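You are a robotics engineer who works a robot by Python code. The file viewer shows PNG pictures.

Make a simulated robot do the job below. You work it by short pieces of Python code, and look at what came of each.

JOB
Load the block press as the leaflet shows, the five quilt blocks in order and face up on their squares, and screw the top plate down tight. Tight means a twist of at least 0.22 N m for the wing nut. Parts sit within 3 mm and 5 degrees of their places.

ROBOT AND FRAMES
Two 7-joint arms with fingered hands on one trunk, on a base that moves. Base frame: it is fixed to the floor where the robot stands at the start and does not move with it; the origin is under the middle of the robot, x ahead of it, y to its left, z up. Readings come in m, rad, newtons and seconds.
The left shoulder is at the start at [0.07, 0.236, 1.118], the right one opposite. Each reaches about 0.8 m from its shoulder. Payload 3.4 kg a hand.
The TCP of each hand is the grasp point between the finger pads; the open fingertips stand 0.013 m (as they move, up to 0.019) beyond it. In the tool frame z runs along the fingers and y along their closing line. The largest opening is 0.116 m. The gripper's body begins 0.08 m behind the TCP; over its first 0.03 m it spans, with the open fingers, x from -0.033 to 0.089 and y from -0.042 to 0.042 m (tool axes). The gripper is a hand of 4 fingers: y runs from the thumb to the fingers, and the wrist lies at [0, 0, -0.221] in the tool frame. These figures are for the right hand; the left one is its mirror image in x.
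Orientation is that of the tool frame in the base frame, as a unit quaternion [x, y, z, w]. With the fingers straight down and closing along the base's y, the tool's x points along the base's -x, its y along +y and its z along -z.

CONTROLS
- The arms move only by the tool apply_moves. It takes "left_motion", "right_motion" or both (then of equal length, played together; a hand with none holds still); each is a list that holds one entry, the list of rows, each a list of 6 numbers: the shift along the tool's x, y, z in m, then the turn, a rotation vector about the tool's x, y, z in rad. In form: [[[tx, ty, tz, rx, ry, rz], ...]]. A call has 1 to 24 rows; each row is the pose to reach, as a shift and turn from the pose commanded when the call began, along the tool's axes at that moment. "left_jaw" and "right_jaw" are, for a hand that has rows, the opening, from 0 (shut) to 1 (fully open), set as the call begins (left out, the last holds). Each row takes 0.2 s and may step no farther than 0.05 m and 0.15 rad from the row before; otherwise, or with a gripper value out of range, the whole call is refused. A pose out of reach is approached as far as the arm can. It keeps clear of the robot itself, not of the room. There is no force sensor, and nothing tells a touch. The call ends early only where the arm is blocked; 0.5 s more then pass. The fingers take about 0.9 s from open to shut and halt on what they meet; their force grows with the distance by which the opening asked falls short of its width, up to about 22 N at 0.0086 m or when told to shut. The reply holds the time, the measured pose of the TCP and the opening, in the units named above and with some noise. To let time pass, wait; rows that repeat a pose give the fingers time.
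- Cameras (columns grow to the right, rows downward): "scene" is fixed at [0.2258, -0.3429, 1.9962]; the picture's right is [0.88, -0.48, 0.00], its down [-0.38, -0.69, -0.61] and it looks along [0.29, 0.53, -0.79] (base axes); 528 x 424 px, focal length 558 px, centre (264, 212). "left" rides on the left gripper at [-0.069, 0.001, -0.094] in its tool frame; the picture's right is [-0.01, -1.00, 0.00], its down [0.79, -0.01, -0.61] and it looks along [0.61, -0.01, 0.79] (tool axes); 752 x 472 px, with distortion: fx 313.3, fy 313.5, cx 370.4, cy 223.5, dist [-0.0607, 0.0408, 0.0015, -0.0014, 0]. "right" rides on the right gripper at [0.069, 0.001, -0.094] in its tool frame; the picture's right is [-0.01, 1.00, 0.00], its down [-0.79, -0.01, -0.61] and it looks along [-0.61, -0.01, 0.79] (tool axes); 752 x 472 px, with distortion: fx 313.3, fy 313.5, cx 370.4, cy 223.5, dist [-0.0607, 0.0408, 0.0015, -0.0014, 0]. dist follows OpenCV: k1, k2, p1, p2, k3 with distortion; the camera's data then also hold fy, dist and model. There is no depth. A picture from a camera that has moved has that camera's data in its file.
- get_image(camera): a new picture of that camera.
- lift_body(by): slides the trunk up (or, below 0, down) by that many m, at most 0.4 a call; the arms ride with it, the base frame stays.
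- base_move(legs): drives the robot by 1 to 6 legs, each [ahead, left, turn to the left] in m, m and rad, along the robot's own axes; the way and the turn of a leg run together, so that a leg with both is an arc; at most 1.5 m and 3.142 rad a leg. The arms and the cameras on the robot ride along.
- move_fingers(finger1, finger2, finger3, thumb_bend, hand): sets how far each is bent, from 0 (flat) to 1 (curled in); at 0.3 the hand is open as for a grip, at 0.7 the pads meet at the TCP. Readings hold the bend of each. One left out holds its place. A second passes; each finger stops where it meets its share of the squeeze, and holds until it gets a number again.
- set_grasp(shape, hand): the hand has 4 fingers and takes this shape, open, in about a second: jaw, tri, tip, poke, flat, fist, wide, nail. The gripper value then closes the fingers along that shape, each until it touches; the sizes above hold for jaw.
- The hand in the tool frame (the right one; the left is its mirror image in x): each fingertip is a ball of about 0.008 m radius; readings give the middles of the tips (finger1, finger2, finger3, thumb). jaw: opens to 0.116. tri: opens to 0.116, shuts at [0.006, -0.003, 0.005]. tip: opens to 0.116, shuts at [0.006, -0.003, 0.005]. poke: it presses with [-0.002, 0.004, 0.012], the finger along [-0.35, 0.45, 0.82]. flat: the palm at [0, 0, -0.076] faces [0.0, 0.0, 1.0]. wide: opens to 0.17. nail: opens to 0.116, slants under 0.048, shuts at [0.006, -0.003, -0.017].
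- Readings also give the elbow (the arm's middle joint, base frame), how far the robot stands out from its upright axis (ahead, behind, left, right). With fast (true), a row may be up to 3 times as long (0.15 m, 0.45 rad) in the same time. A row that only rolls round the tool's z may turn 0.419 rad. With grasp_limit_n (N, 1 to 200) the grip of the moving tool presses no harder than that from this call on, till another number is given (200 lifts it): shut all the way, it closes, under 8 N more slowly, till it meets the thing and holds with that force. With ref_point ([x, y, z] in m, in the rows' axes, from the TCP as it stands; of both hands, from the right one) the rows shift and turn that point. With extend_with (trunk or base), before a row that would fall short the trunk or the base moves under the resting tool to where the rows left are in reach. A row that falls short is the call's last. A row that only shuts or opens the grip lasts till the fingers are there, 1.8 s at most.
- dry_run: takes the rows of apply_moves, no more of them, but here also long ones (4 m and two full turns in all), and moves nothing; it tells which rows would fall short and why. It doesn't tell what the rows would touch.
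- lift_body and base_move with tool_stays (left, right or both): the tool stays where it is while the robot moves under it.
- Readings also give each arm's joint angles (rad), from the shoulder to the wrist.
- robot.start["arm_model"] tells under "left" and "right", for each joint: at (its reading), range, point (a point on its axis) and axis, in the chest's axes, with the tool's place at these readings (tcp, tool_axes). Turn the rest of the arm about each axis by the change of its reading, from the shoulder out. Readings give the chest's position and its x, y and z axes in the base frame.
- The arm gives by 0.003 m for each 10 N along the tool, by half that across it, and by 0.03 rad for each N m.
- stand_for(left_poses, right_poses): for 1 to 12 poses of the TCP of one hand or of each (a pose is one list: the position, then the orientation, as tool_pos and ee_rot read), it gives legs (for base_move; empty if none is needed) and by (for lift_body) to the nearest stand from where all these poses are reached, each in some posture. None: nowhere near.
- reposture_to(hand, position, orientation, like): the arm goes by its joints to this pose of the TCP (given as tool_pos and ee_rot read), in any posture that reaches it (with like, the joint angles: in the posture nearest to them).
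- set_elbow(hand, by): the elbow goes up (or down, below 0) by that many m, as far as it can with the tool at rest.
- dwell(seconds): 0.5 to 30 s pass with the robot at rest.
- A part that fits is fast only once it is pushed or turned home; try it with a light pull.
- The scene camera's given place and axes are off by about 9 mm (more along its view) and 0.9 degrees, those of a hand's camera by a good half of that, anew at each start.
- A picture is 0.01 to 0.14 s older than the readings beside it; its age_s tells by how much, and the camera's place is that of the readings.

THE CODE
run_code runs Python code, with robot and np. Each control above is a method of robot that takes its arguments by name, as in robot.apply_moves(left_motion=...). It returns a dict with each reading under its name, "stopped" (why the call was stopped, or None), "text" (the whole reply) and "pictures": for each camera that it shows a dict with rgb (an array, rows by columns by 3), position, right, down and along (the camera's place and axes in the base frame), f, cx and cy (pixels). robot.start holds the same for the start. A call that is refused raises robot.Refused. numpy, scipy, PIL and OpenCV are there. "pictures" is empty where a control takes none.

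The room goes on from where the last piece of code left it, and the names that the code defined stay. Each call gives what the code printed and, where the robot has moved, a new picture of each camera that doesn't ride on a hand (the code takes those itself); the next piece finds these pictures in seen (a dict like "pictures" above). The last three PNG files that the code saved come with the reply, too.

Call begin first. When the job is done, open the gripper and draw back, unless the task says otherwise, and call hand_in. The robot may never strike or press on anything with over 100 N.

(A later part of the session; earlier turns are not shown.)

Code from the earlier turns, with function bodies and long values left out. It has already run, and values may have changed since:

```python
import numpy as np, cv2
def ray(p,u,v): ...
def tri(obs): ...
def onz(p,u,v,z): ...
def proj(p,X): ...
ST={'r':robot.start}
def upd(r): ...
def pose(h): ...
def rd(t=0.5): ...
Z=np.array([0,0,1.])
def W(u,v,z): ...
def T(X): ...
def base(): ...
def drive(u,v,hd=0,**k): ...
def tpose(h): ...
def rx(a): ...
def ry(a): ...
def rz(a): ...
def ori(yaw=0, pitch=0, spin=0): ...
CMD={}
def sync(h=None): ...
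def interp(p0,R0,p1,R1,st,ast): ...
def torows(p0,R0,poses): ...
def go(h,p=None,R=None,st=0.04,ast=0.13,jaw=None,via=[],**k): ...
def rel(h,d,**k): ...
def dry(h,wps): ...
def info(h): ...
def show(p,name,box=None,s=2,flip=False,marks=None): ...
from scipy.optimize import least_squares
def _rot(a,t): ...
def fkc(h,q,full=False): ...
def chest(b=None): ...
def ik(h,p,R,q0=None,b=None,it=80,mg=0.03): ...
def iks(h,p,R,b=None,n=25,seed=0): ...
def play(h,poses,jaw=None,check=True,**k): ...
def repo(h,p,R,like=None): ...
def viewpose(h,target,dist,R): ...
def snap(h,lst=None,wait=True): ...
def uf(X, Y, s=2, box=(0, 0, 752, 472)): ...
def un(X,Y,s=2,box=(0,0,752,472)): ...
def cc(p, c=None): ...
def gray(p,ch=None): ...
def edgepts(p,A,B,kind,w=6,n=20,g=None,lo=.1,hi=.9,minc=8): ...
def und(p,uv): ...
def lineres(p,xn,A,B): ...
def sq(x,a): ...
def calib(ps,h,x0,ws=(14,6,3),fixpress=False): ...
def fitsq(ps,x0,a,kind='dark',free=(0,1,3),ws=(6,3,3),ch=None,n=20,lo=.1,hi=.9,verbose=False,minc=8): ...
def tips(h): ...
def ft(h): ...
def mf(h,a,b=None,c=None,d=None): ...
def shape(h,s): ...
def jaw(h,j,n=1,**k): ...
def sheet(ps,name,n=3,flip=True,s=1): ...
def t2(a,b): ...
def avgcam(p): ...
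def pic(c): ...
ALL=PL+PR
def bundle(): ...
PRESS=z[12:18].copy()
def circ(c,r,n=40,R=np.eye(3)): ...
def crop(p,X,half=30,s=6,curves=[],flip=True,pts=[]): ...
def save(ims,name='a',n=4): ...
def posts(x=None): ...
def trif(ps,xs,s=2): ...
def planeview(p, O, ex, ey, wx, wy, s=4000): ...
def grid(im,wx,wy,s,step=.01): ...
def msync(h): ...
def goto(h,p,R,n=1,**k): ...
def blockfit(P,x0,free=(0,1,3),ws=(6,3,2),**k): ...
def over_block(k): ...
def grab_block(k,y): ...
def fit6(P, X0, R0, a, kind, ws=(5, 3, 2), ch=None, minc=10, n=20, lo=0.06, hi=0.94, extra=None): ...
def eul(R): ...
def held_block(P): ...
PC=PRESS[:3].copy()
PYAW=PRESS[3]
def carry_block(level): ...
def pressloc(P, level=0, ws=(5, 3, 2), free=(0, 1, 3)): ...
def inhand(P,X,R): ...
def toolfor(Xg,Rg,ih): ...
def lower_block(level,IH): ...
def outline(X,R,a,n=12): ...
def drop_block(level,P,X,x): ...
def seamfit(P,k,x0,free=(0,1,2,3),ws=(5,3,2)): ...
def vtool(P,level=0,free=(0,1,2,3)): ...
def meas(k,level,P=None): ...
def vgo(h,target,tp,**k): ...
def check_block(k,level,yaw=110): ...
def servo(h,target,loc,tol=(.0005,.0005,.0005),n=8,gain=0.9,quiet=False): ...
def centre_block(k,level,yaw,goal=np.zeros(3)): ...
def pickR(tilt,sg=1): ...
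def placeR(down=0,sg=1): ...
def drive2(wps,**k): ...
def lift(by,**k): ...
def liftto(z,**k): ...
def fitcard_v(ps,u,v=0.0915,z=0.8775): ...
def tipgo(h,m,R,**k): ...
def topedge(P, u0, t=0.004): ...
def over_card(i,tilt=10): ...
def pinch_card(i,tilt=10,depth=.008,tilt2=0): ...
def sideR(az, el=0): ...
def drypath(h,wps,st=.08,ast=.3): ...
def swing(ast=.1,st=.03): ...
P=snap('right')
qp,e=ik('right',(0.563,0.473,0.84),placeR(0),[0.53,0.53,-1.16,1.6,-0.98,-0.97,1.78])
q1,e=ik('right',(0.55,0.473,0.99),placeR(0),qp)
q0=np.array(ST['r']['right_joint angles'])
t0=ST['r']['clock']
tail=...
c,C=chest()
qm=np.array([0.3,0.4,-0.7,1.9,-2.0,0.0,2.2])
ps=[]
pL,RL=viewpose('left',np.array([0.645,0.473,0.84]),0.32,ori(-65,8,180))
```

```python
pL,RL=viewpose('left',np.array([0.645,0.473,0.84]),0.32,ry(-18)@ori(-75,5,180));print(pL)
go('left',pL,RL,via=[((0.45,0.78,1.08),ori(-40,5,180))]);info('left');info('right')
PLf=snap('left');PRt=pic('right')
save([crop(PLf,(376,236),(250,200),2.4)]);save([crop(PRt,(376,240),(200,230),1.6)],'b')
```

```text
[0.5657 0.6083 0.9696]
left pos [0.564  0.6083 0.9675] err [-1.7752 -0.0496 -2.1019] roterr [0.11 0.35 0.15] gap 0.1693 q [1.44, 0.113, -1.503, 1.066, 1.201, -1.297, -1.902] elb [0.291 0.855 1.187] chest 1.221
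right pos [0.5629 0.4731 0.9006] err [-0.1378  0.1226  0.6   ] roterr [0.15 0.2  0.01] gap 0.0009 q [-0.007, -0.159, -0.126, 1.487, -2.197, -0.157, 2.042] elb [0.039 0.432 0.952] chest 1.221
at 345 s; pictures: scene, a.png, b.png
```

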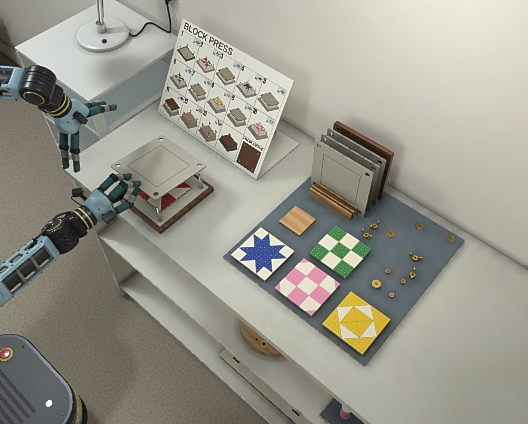

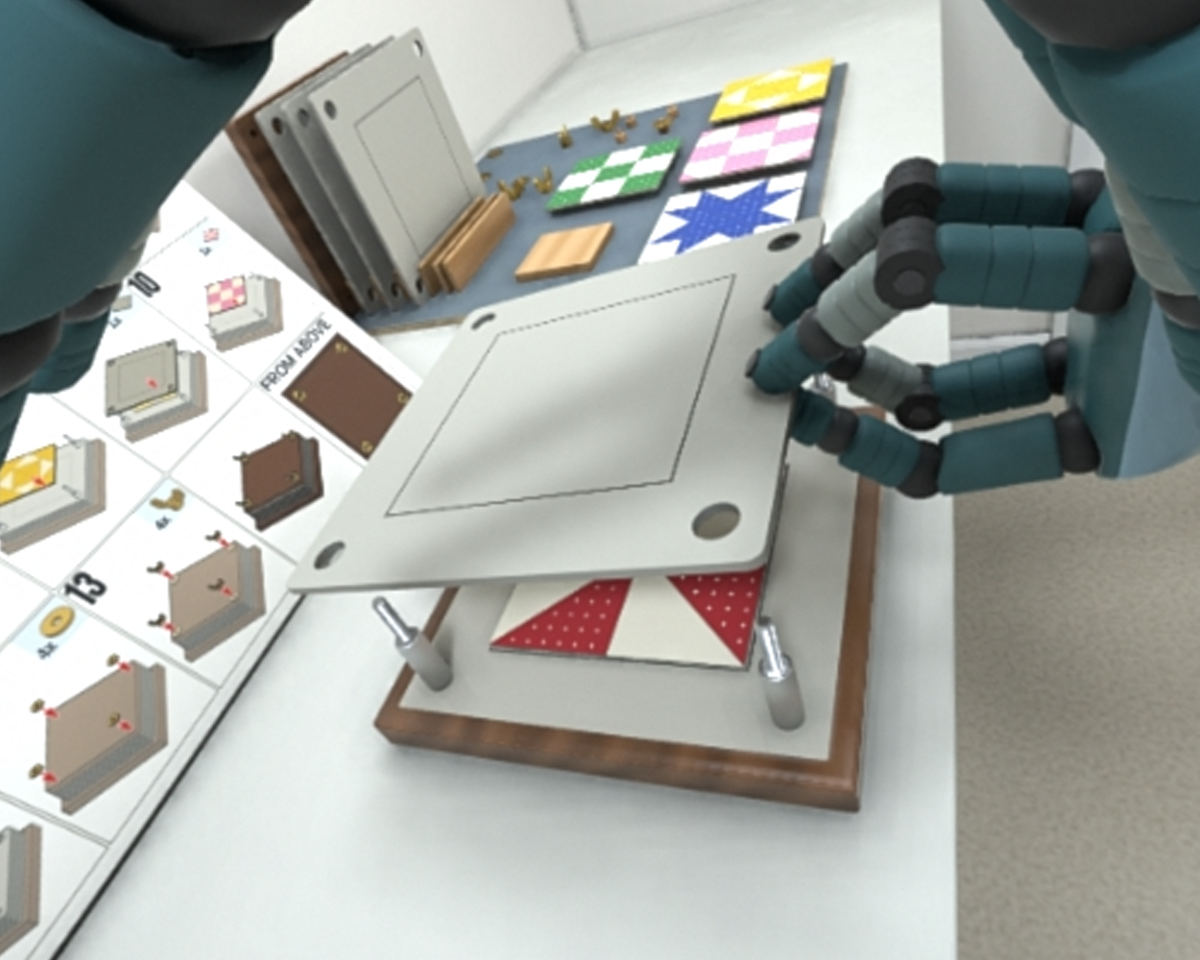

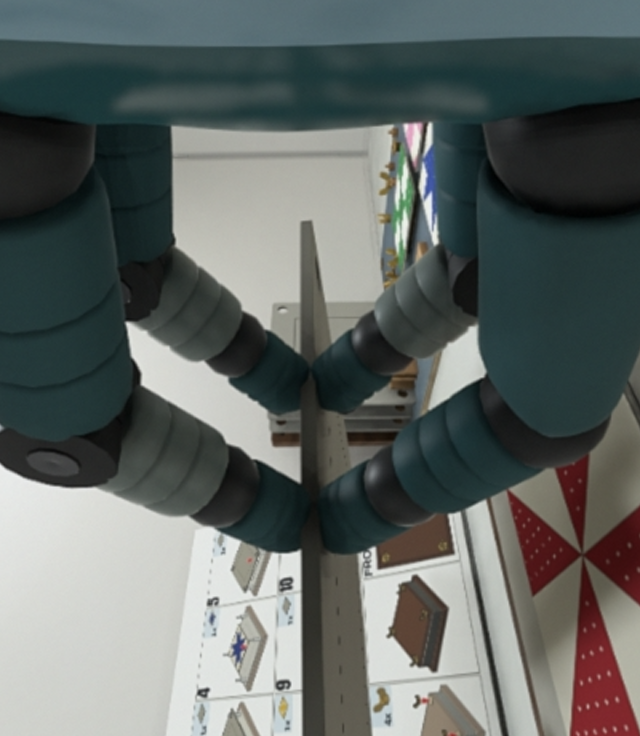

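```python
def fitlines(P,segs,kinds,free,x0,ws=(5,3,2),minc=20,g=None):
    # segs in press coordinates; x = centre and yaw
    q=cc(P);g=gray(P) if g is None else g;x=np.array(x0,float);free=list(free)
    def SS(x): R=rz(x[3]);return [(x[:3]+R@np.array(a),x[:3]+R@np.array(b)) for a,b in segs]
    for w in ws:
        obs=[und(q,edgepts(q,A,B,k,w=w,g=g,n=max(5,int(np.linalg.norm(A-B)/.005)),lo=0,hi=1,minc=minc)) for (A,B),k in zip(SS(x),kinds)]
        def f(z):
            y=x.copy();y[free]=z;return np.concatenate([lineres(q,o,A,B) for o,(A,B) in zip(obs,SS(y))]+[(y[:3]-x0[:3])/.005,[(y[3]-x0[3])/1.]])
        s=least_squares(f,x[free],loss='cauchy',f_scale=.4,x_scale=np.array([.001,.001,.001,.3])[free]);x[free]=s.x
    return x,round(float(np.median(np.abs(s.fun))),2),[len(o) for o in obs]
a=0.0902
PSEG=[((-.085,a,0),(.085,a,0)),((-a,.085,0),(-a,-.03,0)),((a,.087,0),(a,.07,0))]
def pressL(P): return fitlines(P,PSEG,['edge']*3,(0,1,3),np.r_[PC,PYAW],ws=(4,2))
def cardL(P,X0,R0,ws=(8,4,2)):
    X,R,e,n=fit6(P,X0,R0,0.1151,'dark',ws=ws,n=24);return X,R,e,n
def holes(X,R,dz=0): return [X+R@np.array([i*.075,j*.075,dz]) for i,j in[(1,1),(-1,1),(-1,-1),(1,-1)]]
def toP(X,x): return rz(-x[3])@(np.array(X)-x[:3])
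def cardstate(X0,R0,P=None,ws=(8,4,2),v=True):
    P=P or snap('left');x,e0,n0=pressL(P);X,R,e,n=cardL(P,X0,R0,ws)
    Xr=toP(X,x);Rr=rz(-x[3])@R;H=np.array(holes(Xr,Rr,-.002));D=H-np.array(holes(np.zeros(3),np.eye(3)))
    if v: print('press',((x[:3]-PC)*1000).round(1),round(x[3],2),e0,'| card',(Xr*1000).round(1),eul(Rr),e,n,'\n   holes(mid) bl,fl,fr,br',(D*1000).round(1).tolist())
    return dict(P=P,x=x,X=X,R=R,Xr=Xr,Rr=Rr,D=D)
def cardshow(c,name='a',s=3):
    save([crop(c['P'],PC+[0,0,.03],(170,130),s,[outline(c['X'],c['R'],.1151),outline(c['x'][:3],rz(c['x'][3]),.1804)]+[circ(h,.007,R=c['R']) for h in holes(c['X'],c['R'])]+[circ(h+[0,0,.055],.003) for h in posts(c['x'])])],name)
R0=rz(PYAW)@ry(7);c=cardstate(np.array([0.5675,0.473,0.903])+R0@[0.084,0,0],R0,PLf,ws=(12,8,4,2));cardshow(c)
```

```text
press [-0.6 -1.5  0. ] -0.55 0.06 | card [ 5.5  0.5 93. ] [-1.11  6.61  0.25] 0.05 [24, 24, 24, 24] 
   holes(mid) bl,fl,fr,br [[4.3, 0.8, 81.0], [5.3, 0.1, 98.2], [6.2, 0.1, 101.1], [5.2, 0.8, 83.8]]
at 345 s; pictures: a.png
```

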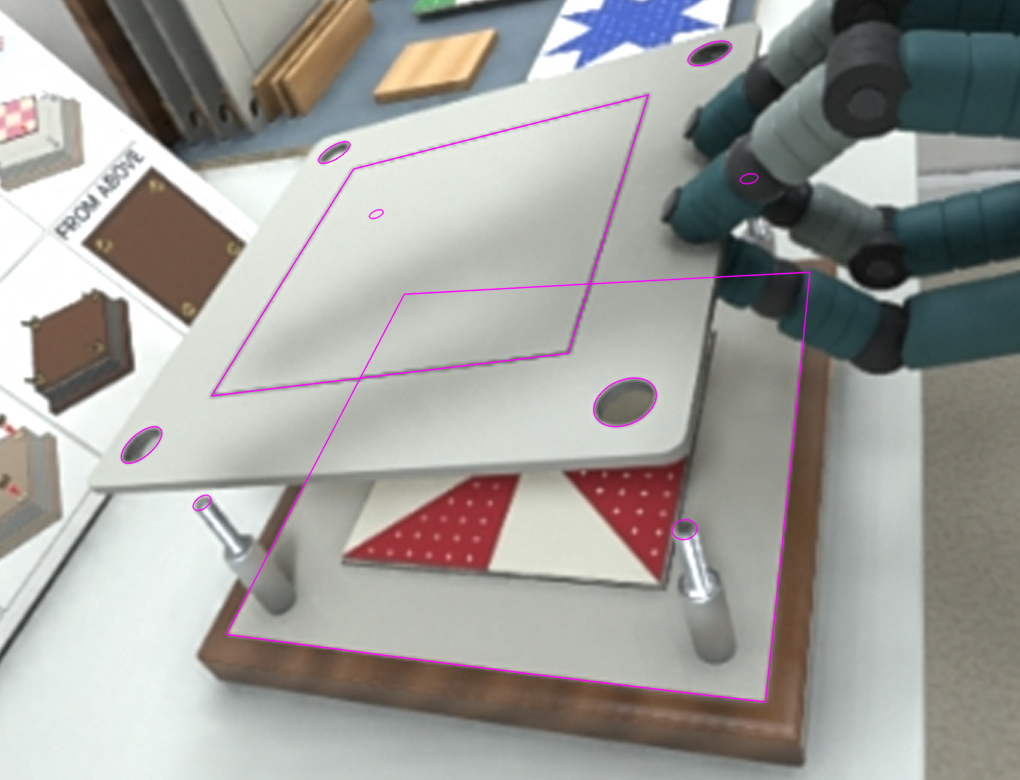

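```python
PSEG=[((-.085,a,0),(.085,a,0)),((-a,.086,0),(-a,-.0,0)),((a,.088,0),(a,.072,0))]
def pressL(P): return fitlines(P,PSEG,['edge']*3,(0,1,2,3),np.r_[PC,PYAW],ws=(4,2,2))
def steer(c,Xt,Rt,st=.005,ast=.04,rot=True,h='right'):
    # move the held plate from its seen pose to (Xt,Rt), given in press coordinates
    x=c['x'];Xw=x[:3]+rz(x[3])@np.array(Xt,float);Rw=rz(x[3])@Rt if rot else c['R'];dR=Rw@c['R'].T;p,R=CMD[h]
    go(h,Xw+dR@(p-c['X']),dR@R,st=st,ast=ast);return Xw,Rw
def align(c,Xt,Rt,tol=(.0004,.0004,.001),atol=(.35,.6,.2),n=6,state=None):
    state=state or cardstate
    for i in range(n):
        e=np.array(Xt)-c['Xr'];ea=np.abs(eul(c['Rr'])-eul(Rt))
        if np.all(np.abs(e)<tol) and np.all(ea<atol): break
        X,R=steer(c,Xt,Rt,rot=bool(np.any(ea>atol)));c=state(X,R)
    return c
c=cardstate(c['X'],c['R'])
c=align(c,(0,0,0.073),ry(5.5));cardshow(c);info('right')
```

```text
press [-0.5 -1.6 -0.3] -0.58 0.05 | card [ 5.4  0.6 93.2] [-1.1   6.62  0.27] 0.05 [24, 24, 24, 24] 
   holes(mid) bl,fl,fr,br [[4.2, 0.9, 81.2], [5.2, 0.2, 98.4], [6.2, 0.3, 101.3], [5.2, 1.0, 84.0]]
press [-0.5 -1.6 -0.2] -0.58 0.05 | card [-0.8  1.1 74.1] [-0.09  5.59 -0.22] 0.06 [24, 24, 24, 24] 
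   holes(mid) bl,fl,fr,br [[-1.1, 0.8, 64.7], [-0.4, 1.3, 79.3], [-0.9, 1.3, 79.5], [-1.6, 0.8, 64.9]]
press [-0.6 -1.6 -0.2] -0.57 0.05 | card [-0.4 -0.1 73. ] [-0.1   5.4   0.12] 0.06 [24, 24, 24, 24] 
   holes(mid) bl,fl,fr,br [[-1.0, 0.0, 63.8], [-0.4, -0.3, 77.9], [-0.0, -0.3, 78.1], [-0.7, 0.0, 64.0]]
right pos [0.5567 0.4739 0.8782] err [-1.5858  2.3805  1.3646] roterr [-0.12 -0.02  0.08] gap 0.0009 q [0.016, -0.04, -0.248, 1.396, -2.18, -0.311, 2.18] elb [0.044 0.403 0.949] chest 1.221
at 349 s; pictures: scene, a.png
```

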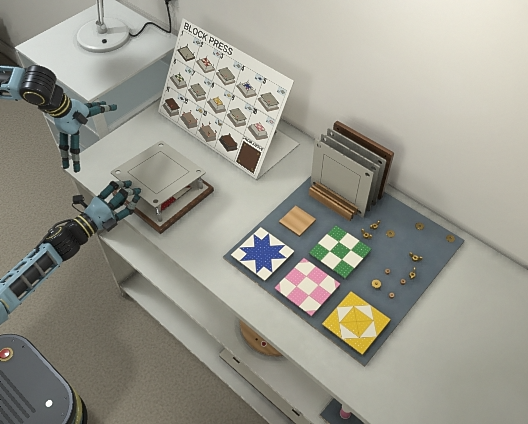

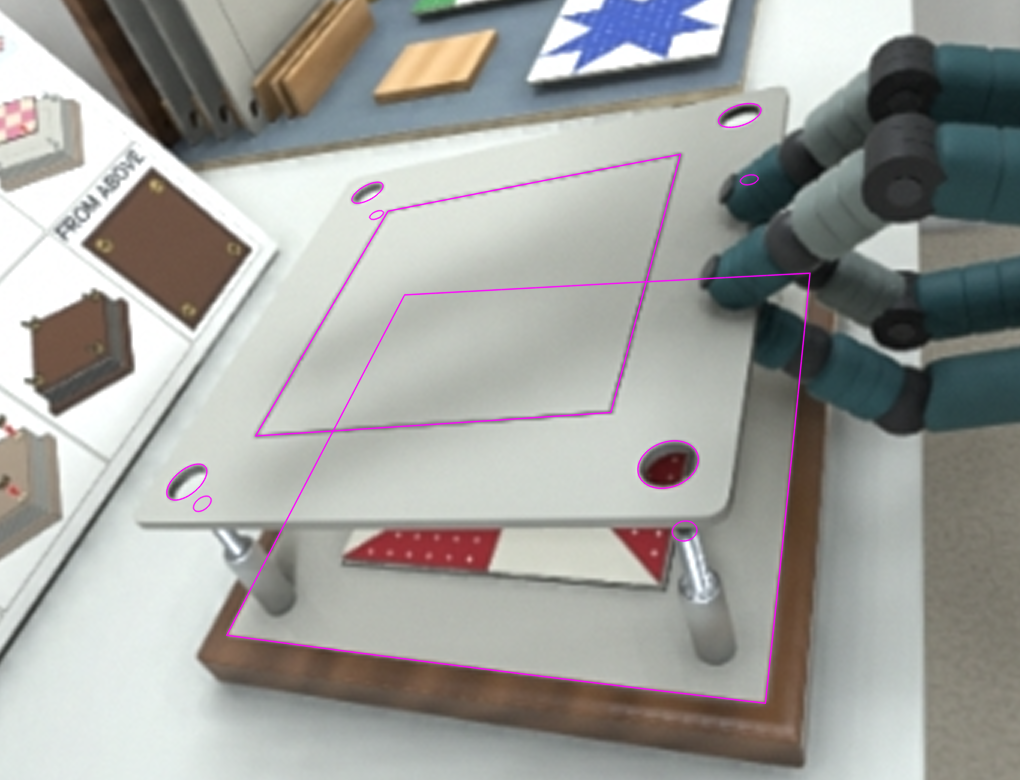

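```python
def holeshow(c,name='a',r=.0065):
    save([crop(c['P'],h,(16,16),10,[circ(h,r,R=c['R']),circ(p+[0,0,.055],.003),circ(p+[0,0,.031],.0055)]) for h,p in zip(holes(c['X'],c['R']),posts(c['x']))],name)
X,R=steer(c,(0.0002,0,0.046),ry(5.4),rot=False);c=cardstate(X,R)
c=align(c,(0.0002,0,0.045),ry(5.4));holeshow(c)
```

```text
press [-0.6 -1.6 -0.2] -0.58 0.06 | card [ 1.1 -0.6 45.7] [-0.27  5.35  0.05] 0.06 [24, 24, 24, 24] 
   holes(mid) bl,fl,fr,br [[0.5, -0.5, 36.3], [1.2, -0.7, 50.3], [1.4, -0.7, 51.0], [0.7, -0.5, 37.0]]
press [-0.6 -1.6 -0.3] -0.58 0.05 | card [-0.6  0.3 44.5] [-0.29  5.4   0.1 ] 0.06 [24, 24, 24, 24] 
   holes(mid) bl,fl,fr,br [[-1.3, 0.4, 35.1], [-0.6, 0.1, 49.2], [-0.3, 0.1, 50.0], [-0.9, 0.4, 35.9]]
press [-0.6 -1.6 -0.2] -0.59 0.06 | card [ 0.5 -0.1 45.3] [-0.26  5.37  0.09] 0.06 [24, 24, 24, 24] 
   holes(mid) bl,fl,fr,br [[-0.1, 0.0, 36.0], [0.5, -0.2, 50.0], [0.8, -0.2, 50.7], [0.2, 0.0, 36.6]]
at 353 s; pictures: scene, a.png
```

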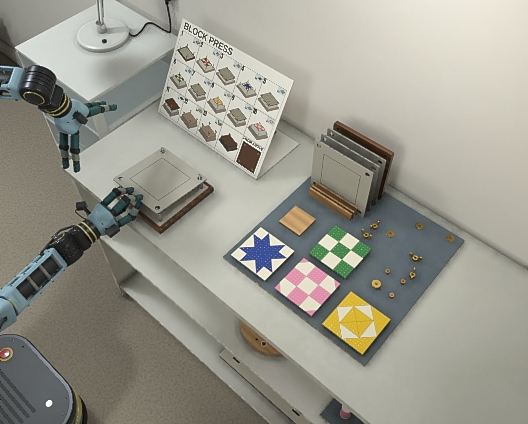

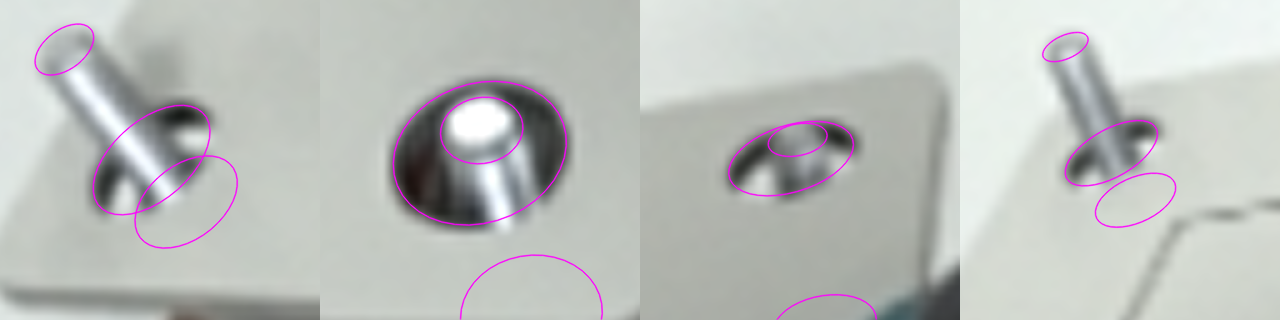

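```python
for zt in(0.039,0.033):
    X,R=steer(c,(0.0001,0,zt),ry(5.4),rot=False,st=.003);c=cardstate(X,R)
holeshow(c);info('right')
```

```text
press [-0.6 -1.7 -0.4] -0.58 0.06 | card [ 0.   0.6 39.2] [-0.18  5.35  0.01] 0.05 [24, 24, 24, 24] 
   holes(mid) bl,fl,fr,br [[-0.5, 0.6, 30.0], [0.1, 0.6, 44.0], [0.2, 0.6, 44.4], [-0.5, 0.6, 30.4]]
press [-0.6 -1.7 -0.3] -0.59 0.05 | card [ 0.6  0.8 34. ] [-0.21  5.39  0.09] 0.06 [24, 24, 24, 24] 
   holes(mid) bl,fl,fr,br [[-0.1, 1.0, 24.6], [0.6, 0.7, 38.7], [0.9, 0.7, 39.3], [0.2, 1.0, 25.2]]
right pos [0.5585 0.4737 0.8387] err [0.2393 2.3554 1.5266] roterr [-0.17  0.04  0.03] gap 0.0008 q [0.098, 0.04, -0.375, 1.199, -2.197, -0.473, 2.34] elb [0.066 0.385 0.95 ] chest 1.221
at 356 s; pictures: scene, a.png
```

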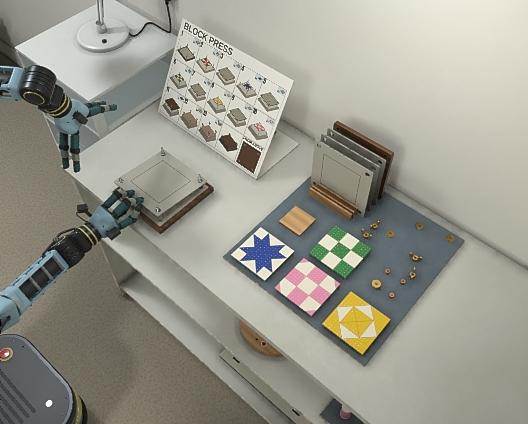

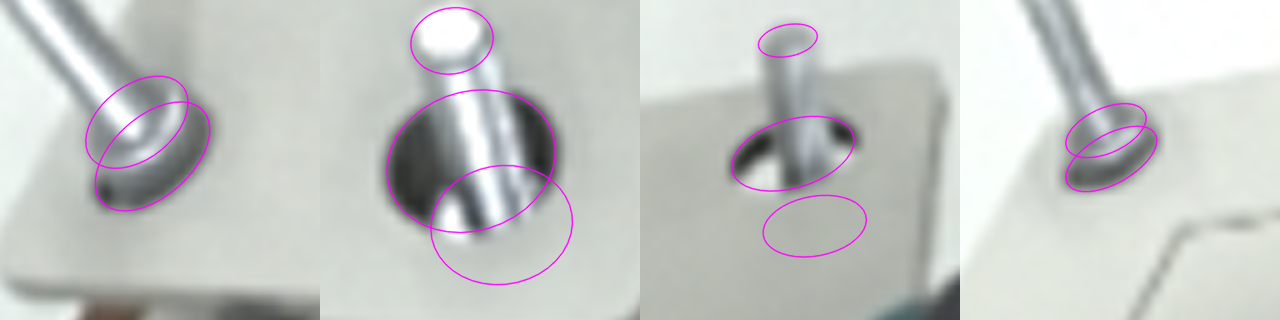

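```python
c=align(c,(-0.0001,0,0.030),ry(5.4),tol=(.0004,.0005,.001),atol=(.5,1,.25))
for zt in(0.027,0.025):
    X,R=steer(c,(-0.0001,0,zt),ry(5.4),rot=False,st=.002);c=cardstate(X,R);ft('right')
holeshow(c);info('right');PRt=pic('right');save([crop(PRt,(376,240),(260,230),1.8)],'b')
```

```text
press [-0.5 -1.7 -0.4] -0.6 0.04 | card [-0.1 -0.2 30.4] [-0.06  4.95  0.1 ] 0.06 [24, 24, 24, 24] 
   holes(mid) bl,fl,fr,br [[-0.7, -0.0, 21.9], [-0.1, -0.3, 34.8], [0.2, -0.3, 35.0], [-0.4, -0.0, 22.0]]
press [-0.5 -1.8 -0.5] -0.61 0.05 | card [-0.4 -0.7 28.7] [0.02 4.32 0.06] 0.08 [24, 24, 24, 24] 
   holes(mid) bl,fl,fr,br [[-0.8, -0.6, 21.1], [-0.4, -0.7, 32.4], [-0.2, -0.7, 32.3], [-0.6, -0.6, 21.0]]
jaw gap 0.0008 bend [0.71, 0.71, 0.71, 0.71] [[19.2, 6.2, 4.6], [-18.8, 7.1, 4.4], [-19.2, -5.2, 4.2], [18.9, -7.0, 3.9]]
press [-0.6 -1.7 -0.5] -0.59 0.06 | card [-0.2 -0.2 24.7] [-0.17  5.17 -0.12] 0.05 [24, 24, 24, 24] 
   holes(mid) bl,fl,fr,br [[-0.6, -0.4, 15.7], [0.0, -0.1, 29.3], [-0.3, -0.1, 29.7], [-0.9, -0.4, 16.2]]
jaw gap 0.0004 bend [0.71, 0.71, 0.71, 0.71] [[19.2, 6.2, 4.6], [-18.8, 7.1, 4.4], [-19.2, -5.2, 4.2], [18.9, -7.0, 3.9]]
right pos [0.557  0.473  0.8292] err [-0.8416  1.6611  3.1139] roterr [-0.05  0.02 -0.08] gap 0.0004 q [0.12, 0.052, -0.405, 1.145, -2.203, -0.511, 2.381] elb [0.072 0.381 0.952] chest 1.222
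at 360 s; pictures: scene, a.png, b.png
```

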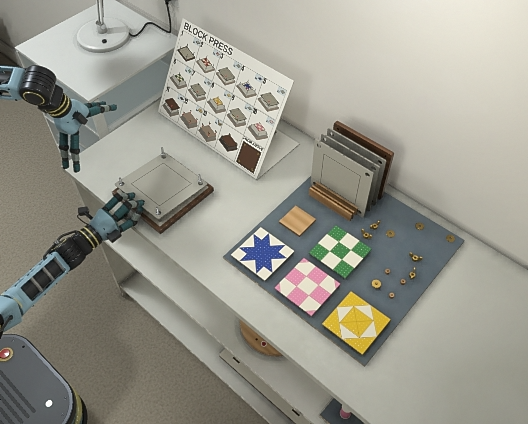

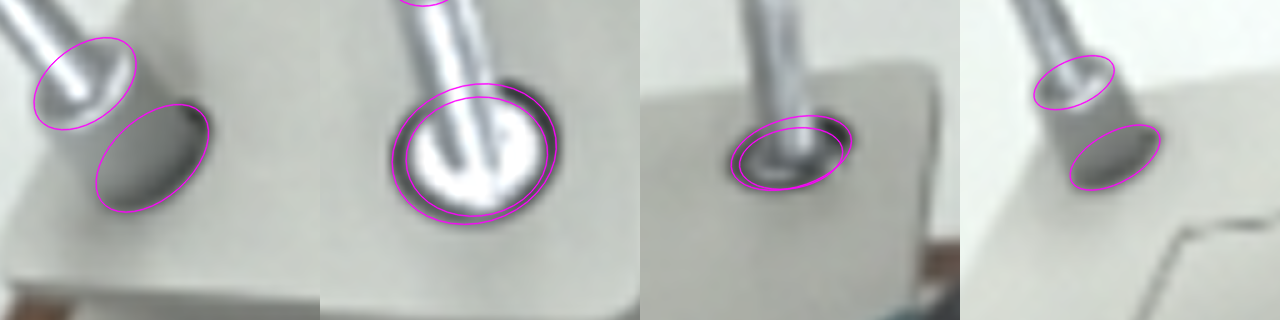

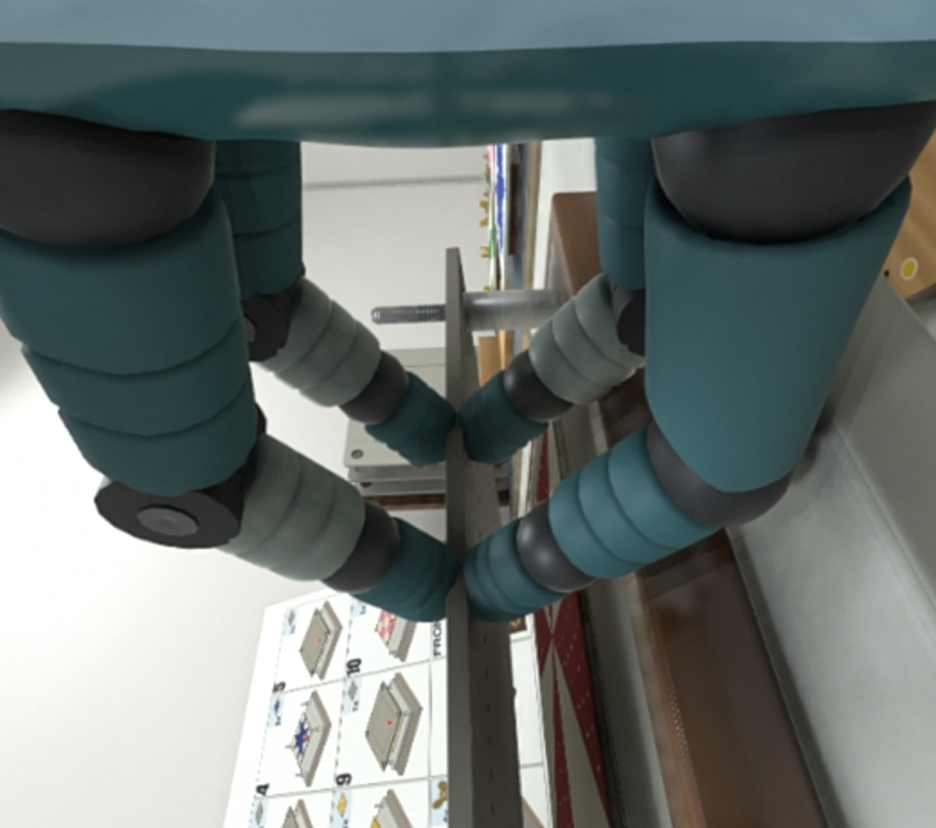

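```python
jaw('right',0.055);c=cardstate(c['X']-[0,0,.003],c['R'],ws=(10,6,3,2));ft('right')
rel('right',(-.03,0,.001),st=.005);c=cardstate(PC+[0,0,.007],rz(PYAW),ws=(10,6,3,2));cardshow(c)
```

```text
press [ 0.6 -0.9  0.1] -0.54 0.06 | card [ 0.4 -0.3 21.8] [ 0.49  8.03 -0.03] 0.06 [24, 24, 24, 24] 
   holes(mid) bl,fl,fr,br [[-0.4, -0.4, 10.0], [1.0, -0.3, 30.9], [0.8, -0.3, 29.7], [-0.7, -0.4, 8.7]]
jaw gap 0.0078 bend [0.69, 0.69, 0.7, 0.68] [[19.5, 8.4, 3.8], [-18.5, 9.5, 3.9], [-19.1, -7.4, 1.9], [18.9, -9.6, 3.4]]
press [-0.2 -0.9 -0.8] -0.64 0.06 | card [ 0.4 -0.4 21.7] [ 0.39  7.99 -0.05] 0.06 [24, 24, 24, 24] 
   holes(mid) bl,fl,fr,br [[-0.5, -0.4, 9.8], [1.0, -0.3, 30.7], [0.7, -0.3, 29.7], [-0.8, -0.4, 8.8]]
at 364 s; pictures: scene, a.png
```

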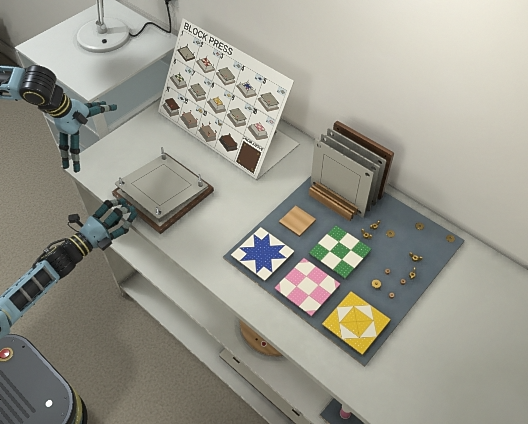

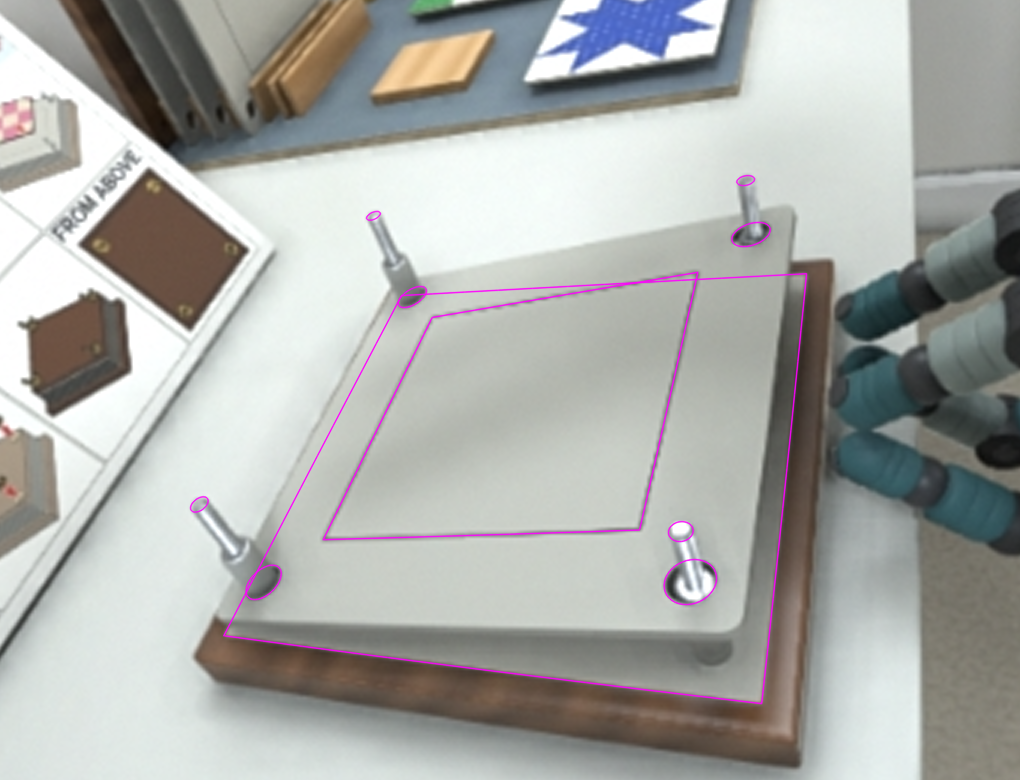

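```python
LT=np.array([0,-.008,.005])
def lowtip(p,R): return np.array(p)-R@LT
Rp=placeR(55)
rel('right',(0,0,.04),st=.02);go('right',lowtip((PC[0]-0.078,PC[1],PC[2]+0.056),Rp),Rp,jaw=0.0,st=.02);info('right')
msync('right');go('right',lowtip((PC[0]-0.078,PC[1],PC[2]+0.046),Rp),Rp,st=.01)
for i in range(3):
    rel('right',(0,0,-.003),st=.003);c=cardstate(c['X'],c['R'],ws=(10,6,3,2));ft('right')
    if c['Rr'][2,0]>-0.1: break
cardshow(c)
```

```text
right pos [0.5708 0.4753 0.8665] err [-0.5512  2.0425  1.7626] roterr [-0.02 -0.33  0.21] gap 0.0001 q [0.475, 0.122, -0.426, 1.468, 0.052, -1.286, 0.424] elb [0.163 0.357 0.99 ] chest 1.222
press [-0.3 -0.9 -0.7] -0.64 0.07 | card [ 0.5 -0.5 21.5] [ 0.39  7.95 -0.04] 0.05 [24, 13, 18, 24] 
   holes(mid) bl,fl,fr,br [[-0.4, -0.5, 9.6], [1.1, -0.4, 30.4], [0.8, -0.4, 29.4], [-0.6, -0.5, 8.6]]
jaw gap 0.0001 bend [0.71, 0.71, 0.71, 0.7] [[18.4, 6.9, 4.2], [-19.3, 5.1, 4.0], [-18.6, -5.1, 4.4], [18.7, -4.2, 4.9]]
press [-0.3 -0.9 -0.7] -0.65 0.06 | card [ 0.5 -0.5 21.5] [ 0.37  7.95 -0.03] 0.05 [24, 10, 17, 24] 
   holes(mid) bl,fl,fr,br [[-0.3, -0.5, 9.6], [1.1, -0.5, 30.4], [0.9, -0.5, 29.4], [-0.6, -0.5, 8.6]]
jaw gap 0.0001 bend [0.71, 0.71, 0.71, 0.7] [[18.4, 6.9, 4.2], [-19.3, 5.1, 4.0], [-18.6, -5.1, 4.4], [18.7, -4.2, 4.9]]
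press [-0.3 -1.  -0.9] -0.65 0.06 | card [ 0.4 -0.3 21.7] [ 0.34  7.89 -0.05] 0.06 [24, 10, 17, 24] 
   holes(mid) bl,fl,fr,br [[-0.4, -0.4, 9.9], [1.0, -0.3, 30.5], [0.7, -0.3, 29.6], [-0.7, -0.4, 9.0]]
jaw gap 0.0001 bend [0.71, 0.71, 0.71, 0.7] [[18.4, 6.9, 4.2], [-19.3, 5.1, 4.0], [-18.6, -5.1, 4.4], [18.7, -4.2, 4.9]]
at 372 s; pictures: scene, a.png
```

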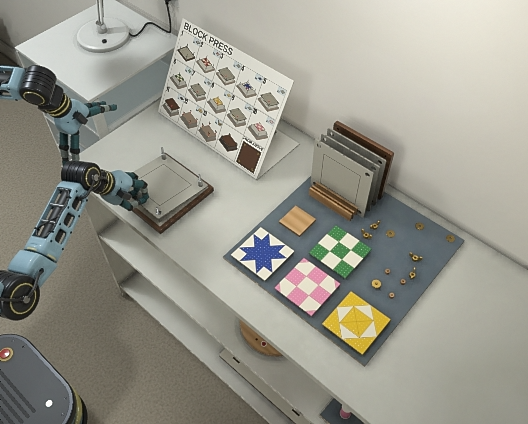

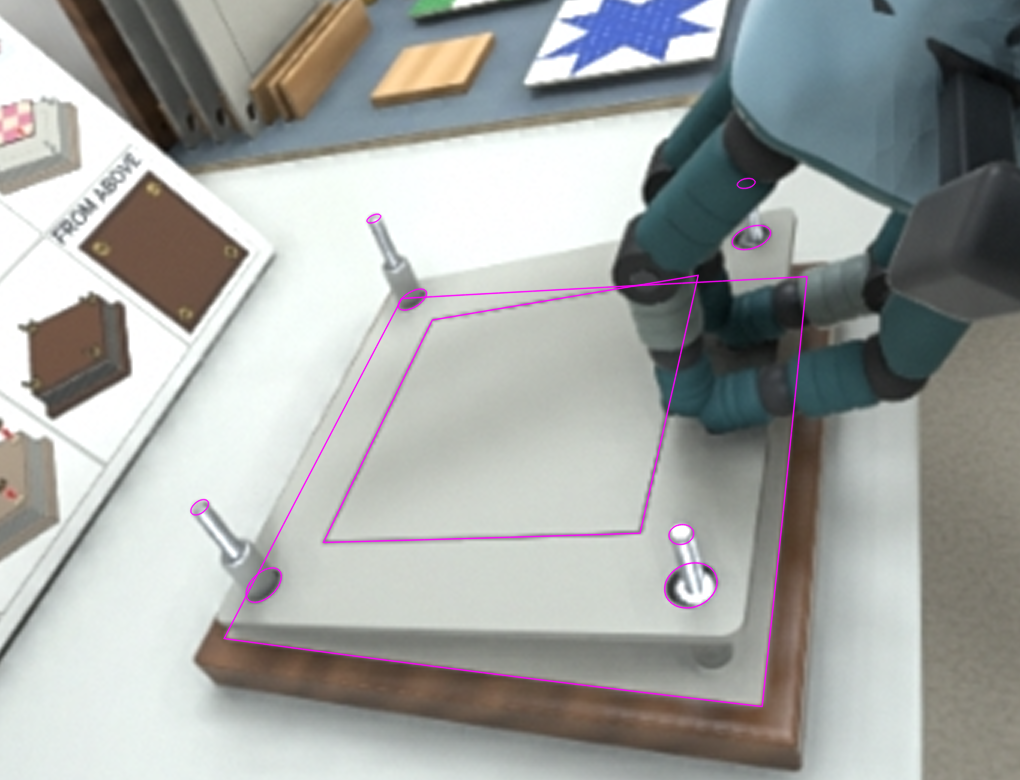

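```python
info('right')
for i in range(3):
    rel('right',(0,0,-.002),st=.003);c=cardstate(c['X'],c['R'],ws=(10,6,3,2));ft('right');info('right')
    if c['Rr'][2,0]>-0.1: break
cardshow(c)
```

```text
right pos [0.5715 0.4731 0.8461] err [ 0.1146 -0.2218  0.3626] roterr [-0.35  0.19 -0.36] gap 0.0001 q [0.471, 0.115, -0.431, 1.407, 0.038, -1.237, 0.435] elb [0.161 0.364 0.992] chest 1.222
press [-0.1 -0.9 -0.5] -0.61 0.06 | card [ 0.6 -0.7 21.2] [ 0.19  7.77 -0.05] 0.05 [24, 10, 18, 24] 
   holes(mid) bl,fl,fr,br [[-0.3, -0.7, 9.3], [1.1, -0.6, 29.6], [0.9, -0.6, 29.1], [-0.5, -0.7, 8.8]]
jaw gap 0.0001 bend [0.71, 0.71, 0.72, 0.7] [[18.4, 6.9, 4.2], [-19.3, 5.1, 4.0], [-18.6, -5.1, 4.4], [18.7, -4.2, 4.9]]
right pos [0.5721 0.471  0.8454] err [ 0.7547 -2.2639  1.6626] roterr [-0.46  0.29 -0.23] gap 0.0001 q [0.476, 0.113, -0.431, 1.396, 0.037, -1.232, 0.435] elb [0.163 0.364 0.989] chest 1.221
press [-0.3 -0.8 -0.6] -0.63 0.06 | card [ 0.5 -0.5 21.1] [ 0.18  7.81 -0.07] 0.05 [24, 9, 19, 24] 
   holes(mid) bl,fl,fr,br [[-0.3, -0.6, 9.2], [1.1, -0.4, 29.6], [0.8, -0.4, 29.1], [-0.6, -0.6, 8.7]]
jaw gap 0.0001 bend [0.71, 0.71, 0.72, 0.7] [[18.4, 6.9, 4.2], [-19.1, 4.6, 5.1], [-19.2, -3.5, 2.8], [18.7, -4.2, 4.9]]
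right pos [0.5717 0.4734 0.8448] err [0.3453 0.1199 3.0626] roterr [-0.59  0.16 -0.44] gap 0.0001 q [0.476, 0.112, -0.433, 1.393, 0.033, -1.23, 0.436] elb [0.163 0.365 0.986] chest 1.222
press [-1.1  3.4  8.1] -0.62 0.07 | card [ 0.4 -5.  -2.5] [ 0.03 -0.04 -0.05] 0.06 [24, 15, 18, 24] 
   holes(mid) bl,fl,fr,br [[0.5, -5.1, -4.4], [0.5, -4.9, -4.5], [0.3, -4.9, -4.6], [0.3, -5.1, -4.5]]
jaw gap 0.0001 bend [0.71, 0.71, 0.72, 0.7] [[18.4, 6.9, 4.2], [-19.1, 4.6, 5.1], [-19.2, -3.5, 2.8], [18.7, -4.2, 4.9]]
right pos [0.5713 0.4736 0.8399] err [-0.0305  0.2567  0.1626] roterr [-0.29  0.1  -0.34] gap 0.0001 q [0.469, 0.113, -0.433, 1.391, 0.035, -1.22, 0.436] elb [0.16  0.365 0.988] chest 1.222
at 375 s; pictures: scene, a.png
```

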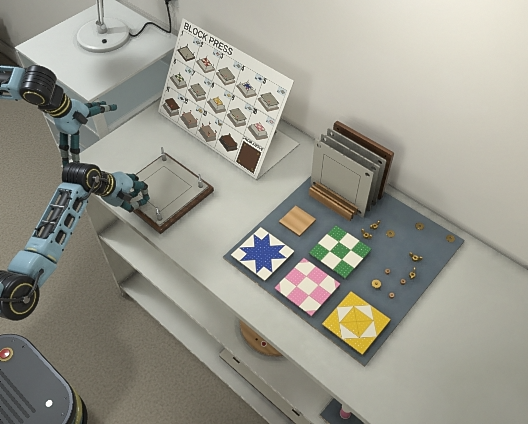

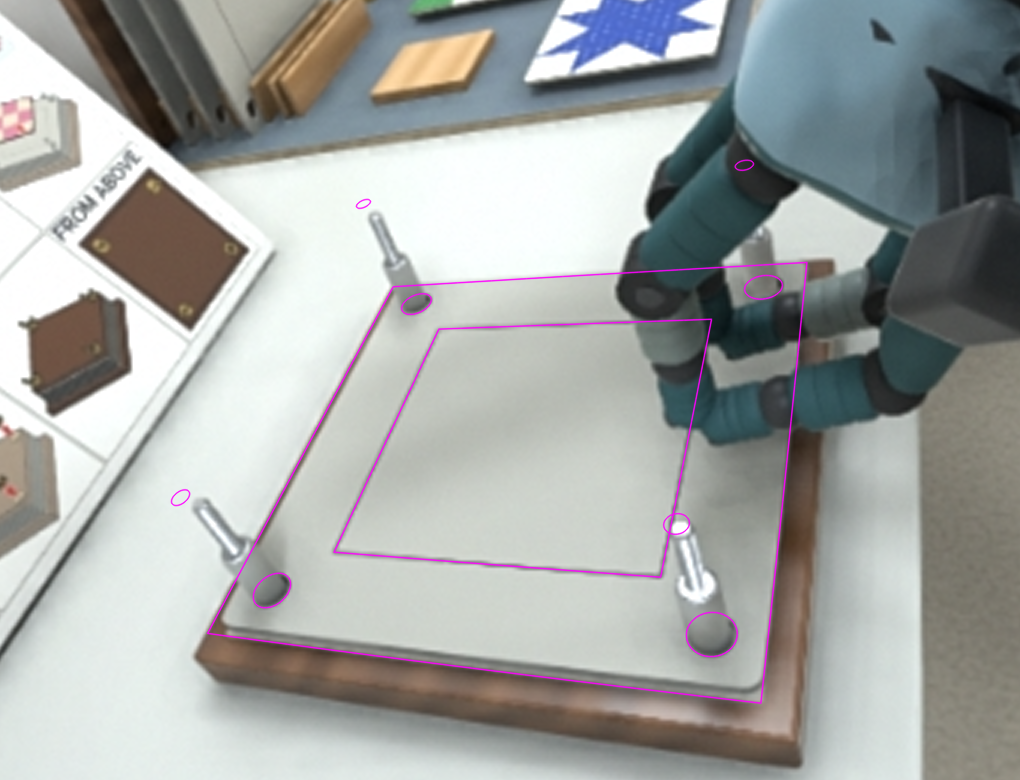

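```python
NS=[np.array(n,float) for n in[(1,0,0),(0,1,0),(-1,0,0),(0,-1,0)]]
def side(n,a,z,l=.09): t=np.cross(Z,n);return (n*a-t*l+Z*z,n*a+t*l+Z*z)
rows=[]
for p in ALL:
    cp=toP(p['position'],PRESS)
    for n in NS:
        if cp@n<0.085:
            A,B=[PRESS[:3]+rz(PRESS[3])@v for v in side(n,.0997,-.0005,.085)];uv=edgepts(p,A,B,'edge',w=2.5,n=25,lo=0,hi=1,minc=40)
            if len(uv)>10:
                aa=[toP(onz(p,*q,PRESS[2]),PRESS)@n for q in uv];rows.append(((0.1-cp@n)/cp[2],np.median(aa)))
rows=np.array(rows);s=least_squares(lambda w:w[0]+w[1]*rows[:,0]+w[2]*np.sqrt(1+rows[:,0]**2)-rows[:,1],[.1,0,0],loss='cauchy',f_scale=.0002);print(s.x,np.median(np.abs(s.fun)),len(rows))
s=least_squares(lambda w:w[0]+w[1]*rows[:,0]-rows[:,1],[.1,0],loss='cauchy',f_scale=.0002);print(s.x,np.median(np.abs(s.fun)),rows[:,0].min(),rows[:,0].max())
WA,WZ=s.x
go('left',(0.36,0.85,1.10),ori(-20,0,180),via=[((0.50,0.72,1.05),None)]);info('left')
rel('right',(0,0,.06),st=.02)
print(drypath('right',[((0.50,0.45,1.0),sideR(0,70)),((0.46,0.42,1.05),sideR(0,90)),((0.46,0.42,1.05),sideR(80,90))]))
print(drypath('right',[((0.50,0.45,1.0),sideR(60,20)),((0.48,0.54,1.06),sideR(80,20)),((0.44,0.38,1.06),sideR(80,90))]))
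info('right')
```

```text
[ 0.0976 -0.0028  0.0026] 6.398191021879385e-05 99
[ 0.0999 -0.0015] 8.806718046888706e-05 0.06326151901471204 2.182656149109672
left pos [0.3611 0.8518 1.0982] err [ 1.0977  1.765  -1.8   ] roterr [-0.19 -0.18 -0.  ] gap 0.1693 q [1.588, 1.066, -1.276, 2.04, 1.719, -1.836, -0.916] elb [0.175 1.081 1.235] chest 1.224
every row is in reach (9)
every row is in reach (12)
right pos [0.5742 0.4751 0.8978] err [ 2.8576  1.7595 -1.9374] roterr [-0.29  0.1  -0.34] gap 0.0001 q [0.525, 0.115, -0.421, 1.492, 0.063, -1.374, 0.422] elb [0.178 0.364 0.999] chest 1.224
at 380 s; pictures: scene
```

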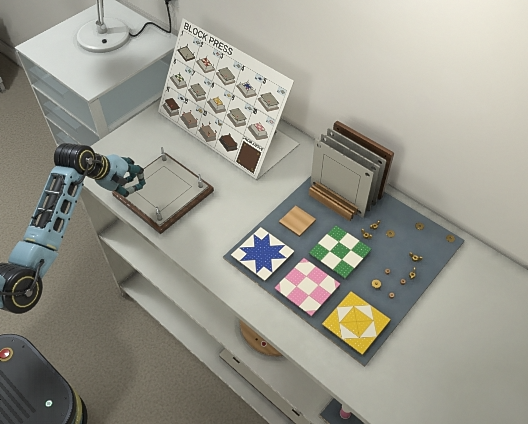

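```python
def to_vertical():
    go('right',(0.44,0.40,1.08),sideR(90,90),via=[((0.50,0.45,1.0),sideR(0,70)),((0.46,0.42,1.05),sideR(0,90))]);info('right')
to_vertical()
go('left',(0.26,0.93,1.15),ori(0,0,180));go('right',(0.36,0.36,1.12),ori(0))
BST=(0.232,0.41,0)
drive2([(-0.05,0.41,0),BST]);liftto(1.13);info('right');info('left')
```

```text
right pos [0.4414 0.4004 1.0813] err [1.3596 0.3928 1.3   ] roterr [-0.07  0.25 -0.42] gap 0.0001 q [1.492, 0.81, -1.232, 1.663, 1.543, -1.859, -0.731] elb [0.222 0.202 1.214] chest 1.225
base [ 0.222  0.4   -0.577]
chest 1.1319
right pos [0.6378 0.1412 1.0222] err [0. 0. 0.] roterr [0. 0. 0.] gap 0.0001 q [1.536, 1.082, -1.164, 1.981, 1.714, -1.925, -0.648] elb [ 0.442 -0.064  1.134] chest 1.132
left pos [0.5374 0.7139 1.0543] err [0. 0. 0.] roterr [0. 0. 0.] gap 0.1693 q [1.677, 1.51, -1.124, 2.293, 1.967, -1.965, -0.702] elb [0.338 0.909 1.149] chest 1.132
at 393 s; pictures: scene
```

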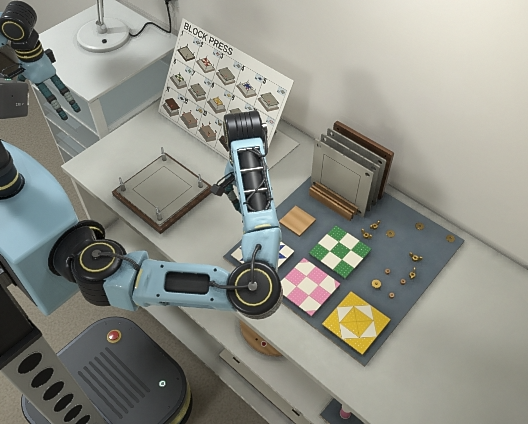

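```python
def woodloc(P,free=(0,1,2,3),ws=(5,3,2)):
    cp=toP(cc(P)['position'],np.r_[PC,PYAW]);segs=[side(n,WA,WZ,.094) for n in NS if cp@n<0.092]
    return fitlines(P,segs,['edge']*len(segs),free,np.r_[PC,PYAW],ws=ws,minc=35)
def survey(level,views=((20,-28,.25),(100,-28,.25)),update=True,blk=None):
    global PC,PYAW
    out=[];ims=[]
    for yaw,pit,d in views:
        p,R=viewpose('right',PC+[0,0,level],d,ori(yaw,pit));go('right',p,R,via=[((p[0],p[1],max(p[2],CMD['right'][0][2])),None)] if np.linalg.norm(p[:2]-CMD['right'][0][:2])>.1 else []);P=snap('right')
        x,e,n=woodloc(P)
        if blk is None: y,e2,n2=fitsq([P],np.r_[x[:2],x[2]+level,x[3]],.1151,free=(0,1,2,3),ws=(5,3,2))
        else: y,e2,n2=seamfit(P,blk,np.r_[x[:2],x[2]+level+.003,x[3]],free=(0,1,2,3))
        print('press',x,e,n,'| top',(toP(y[:3],x)*1000).round(2),round(y[3]-x[3],2),e2,n2);out.append(np.r_[x,toP(y[:3],x),y[3]-x[3]])
        ims.append(crop(P,x[:3],160,1.8,[outline(y[:3],rz(y[3]),.1151),outline(x[:3],rz(x[3]),.2)]))
    m=np.mean(out,0);save(ims)
    if update: PC=np.r_[m[:2],0.8002];PYAW=m[3]
    return m
shape('right','wide');m=survey(0.007);info('right')
```

```text
press [ 0.6456  0.4727  0.7996 -0.5408] 0.09 [36, 35, 13, 35] | top [-0.62 -0.32  6.84] -0.08 0.05 80
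press [ 0.6455  0.4731  0.8001 -0.5501] 0.1 [37, 32, 35, 37] | top [-0.65 -0.34  6.79] -0.08 0.07 80
right pos [0.6507 0.4482 0.9395] err [-0.1818 -0.6255  1.351 ] roterr [-0.02  0.1  -0.13] gap 0.1674 q [1.749, -0.251, -1.759, 1.171, 1.646, -1.881, -1.953] elb [0.547 0.259 1.17 ] chest 1.132
at 401 s; pictures: scene, a.png
```

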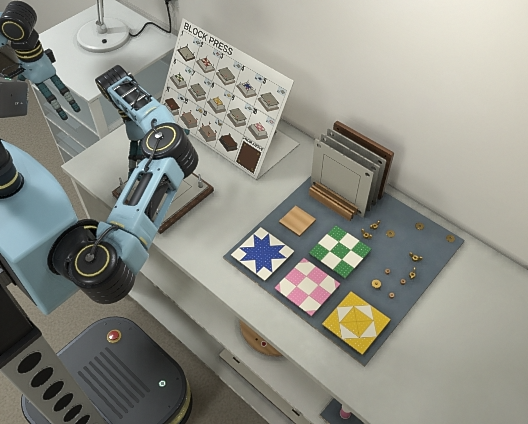

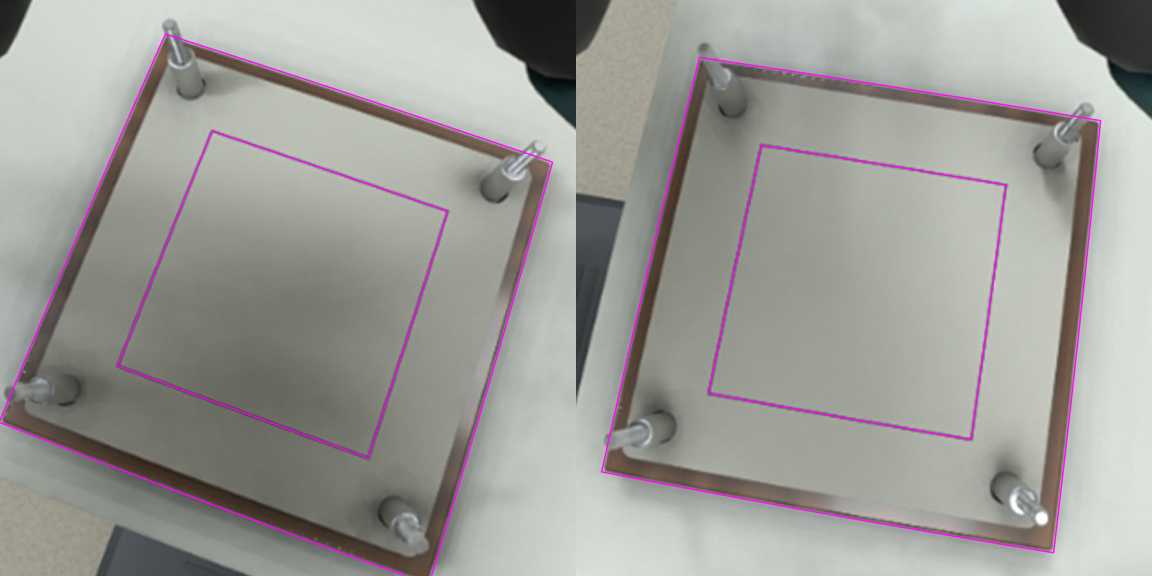

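```python
CARD1=m[4:8].copy()
go('right',(0.66,0.25,0.93),ori(10));P,y=over_block('blue');P=grab_block('blue',y);X,R=held_block(P)
save([crop(P,(376,236),(376,236),1,[outline(X,R,.114)])])
```

```text
block seen [0.6709 0.1268 0.7999 0.2071 0.1141] 0.06 78 tool [0.6723 0.1269 0.8247] d [-1.3664 -0.0338]
at grip: block-tool [ 1.3124  0.0341 -1.6221] 0.09 80 tool z 0.8018455644457136
wide gap 0.1076 bend [0.31, 0.31, 0.33, 0.34] [[19.0, 64.7, 4.7], [-18.9, 64.4, 5.3], [-19.1, -62.5, 4.5], [19.4, -61.6, 4.0]]
wide gap 0.1076 bend [0.31, 0.31, 0.33, 0.34] [[19.0, 64.7, 4.7], [-18.9, 64.4, 5.3], [-19.1, -62.5, 4.5], [19.4, -61.6, 4.0]]
held: d [ 1.5436  1.5292 -2.9144] eul [-0.27  0.5  -0.51] 0.13 [11, 20, 18, 20]
at 413 s; pictures: scene, a.png
```

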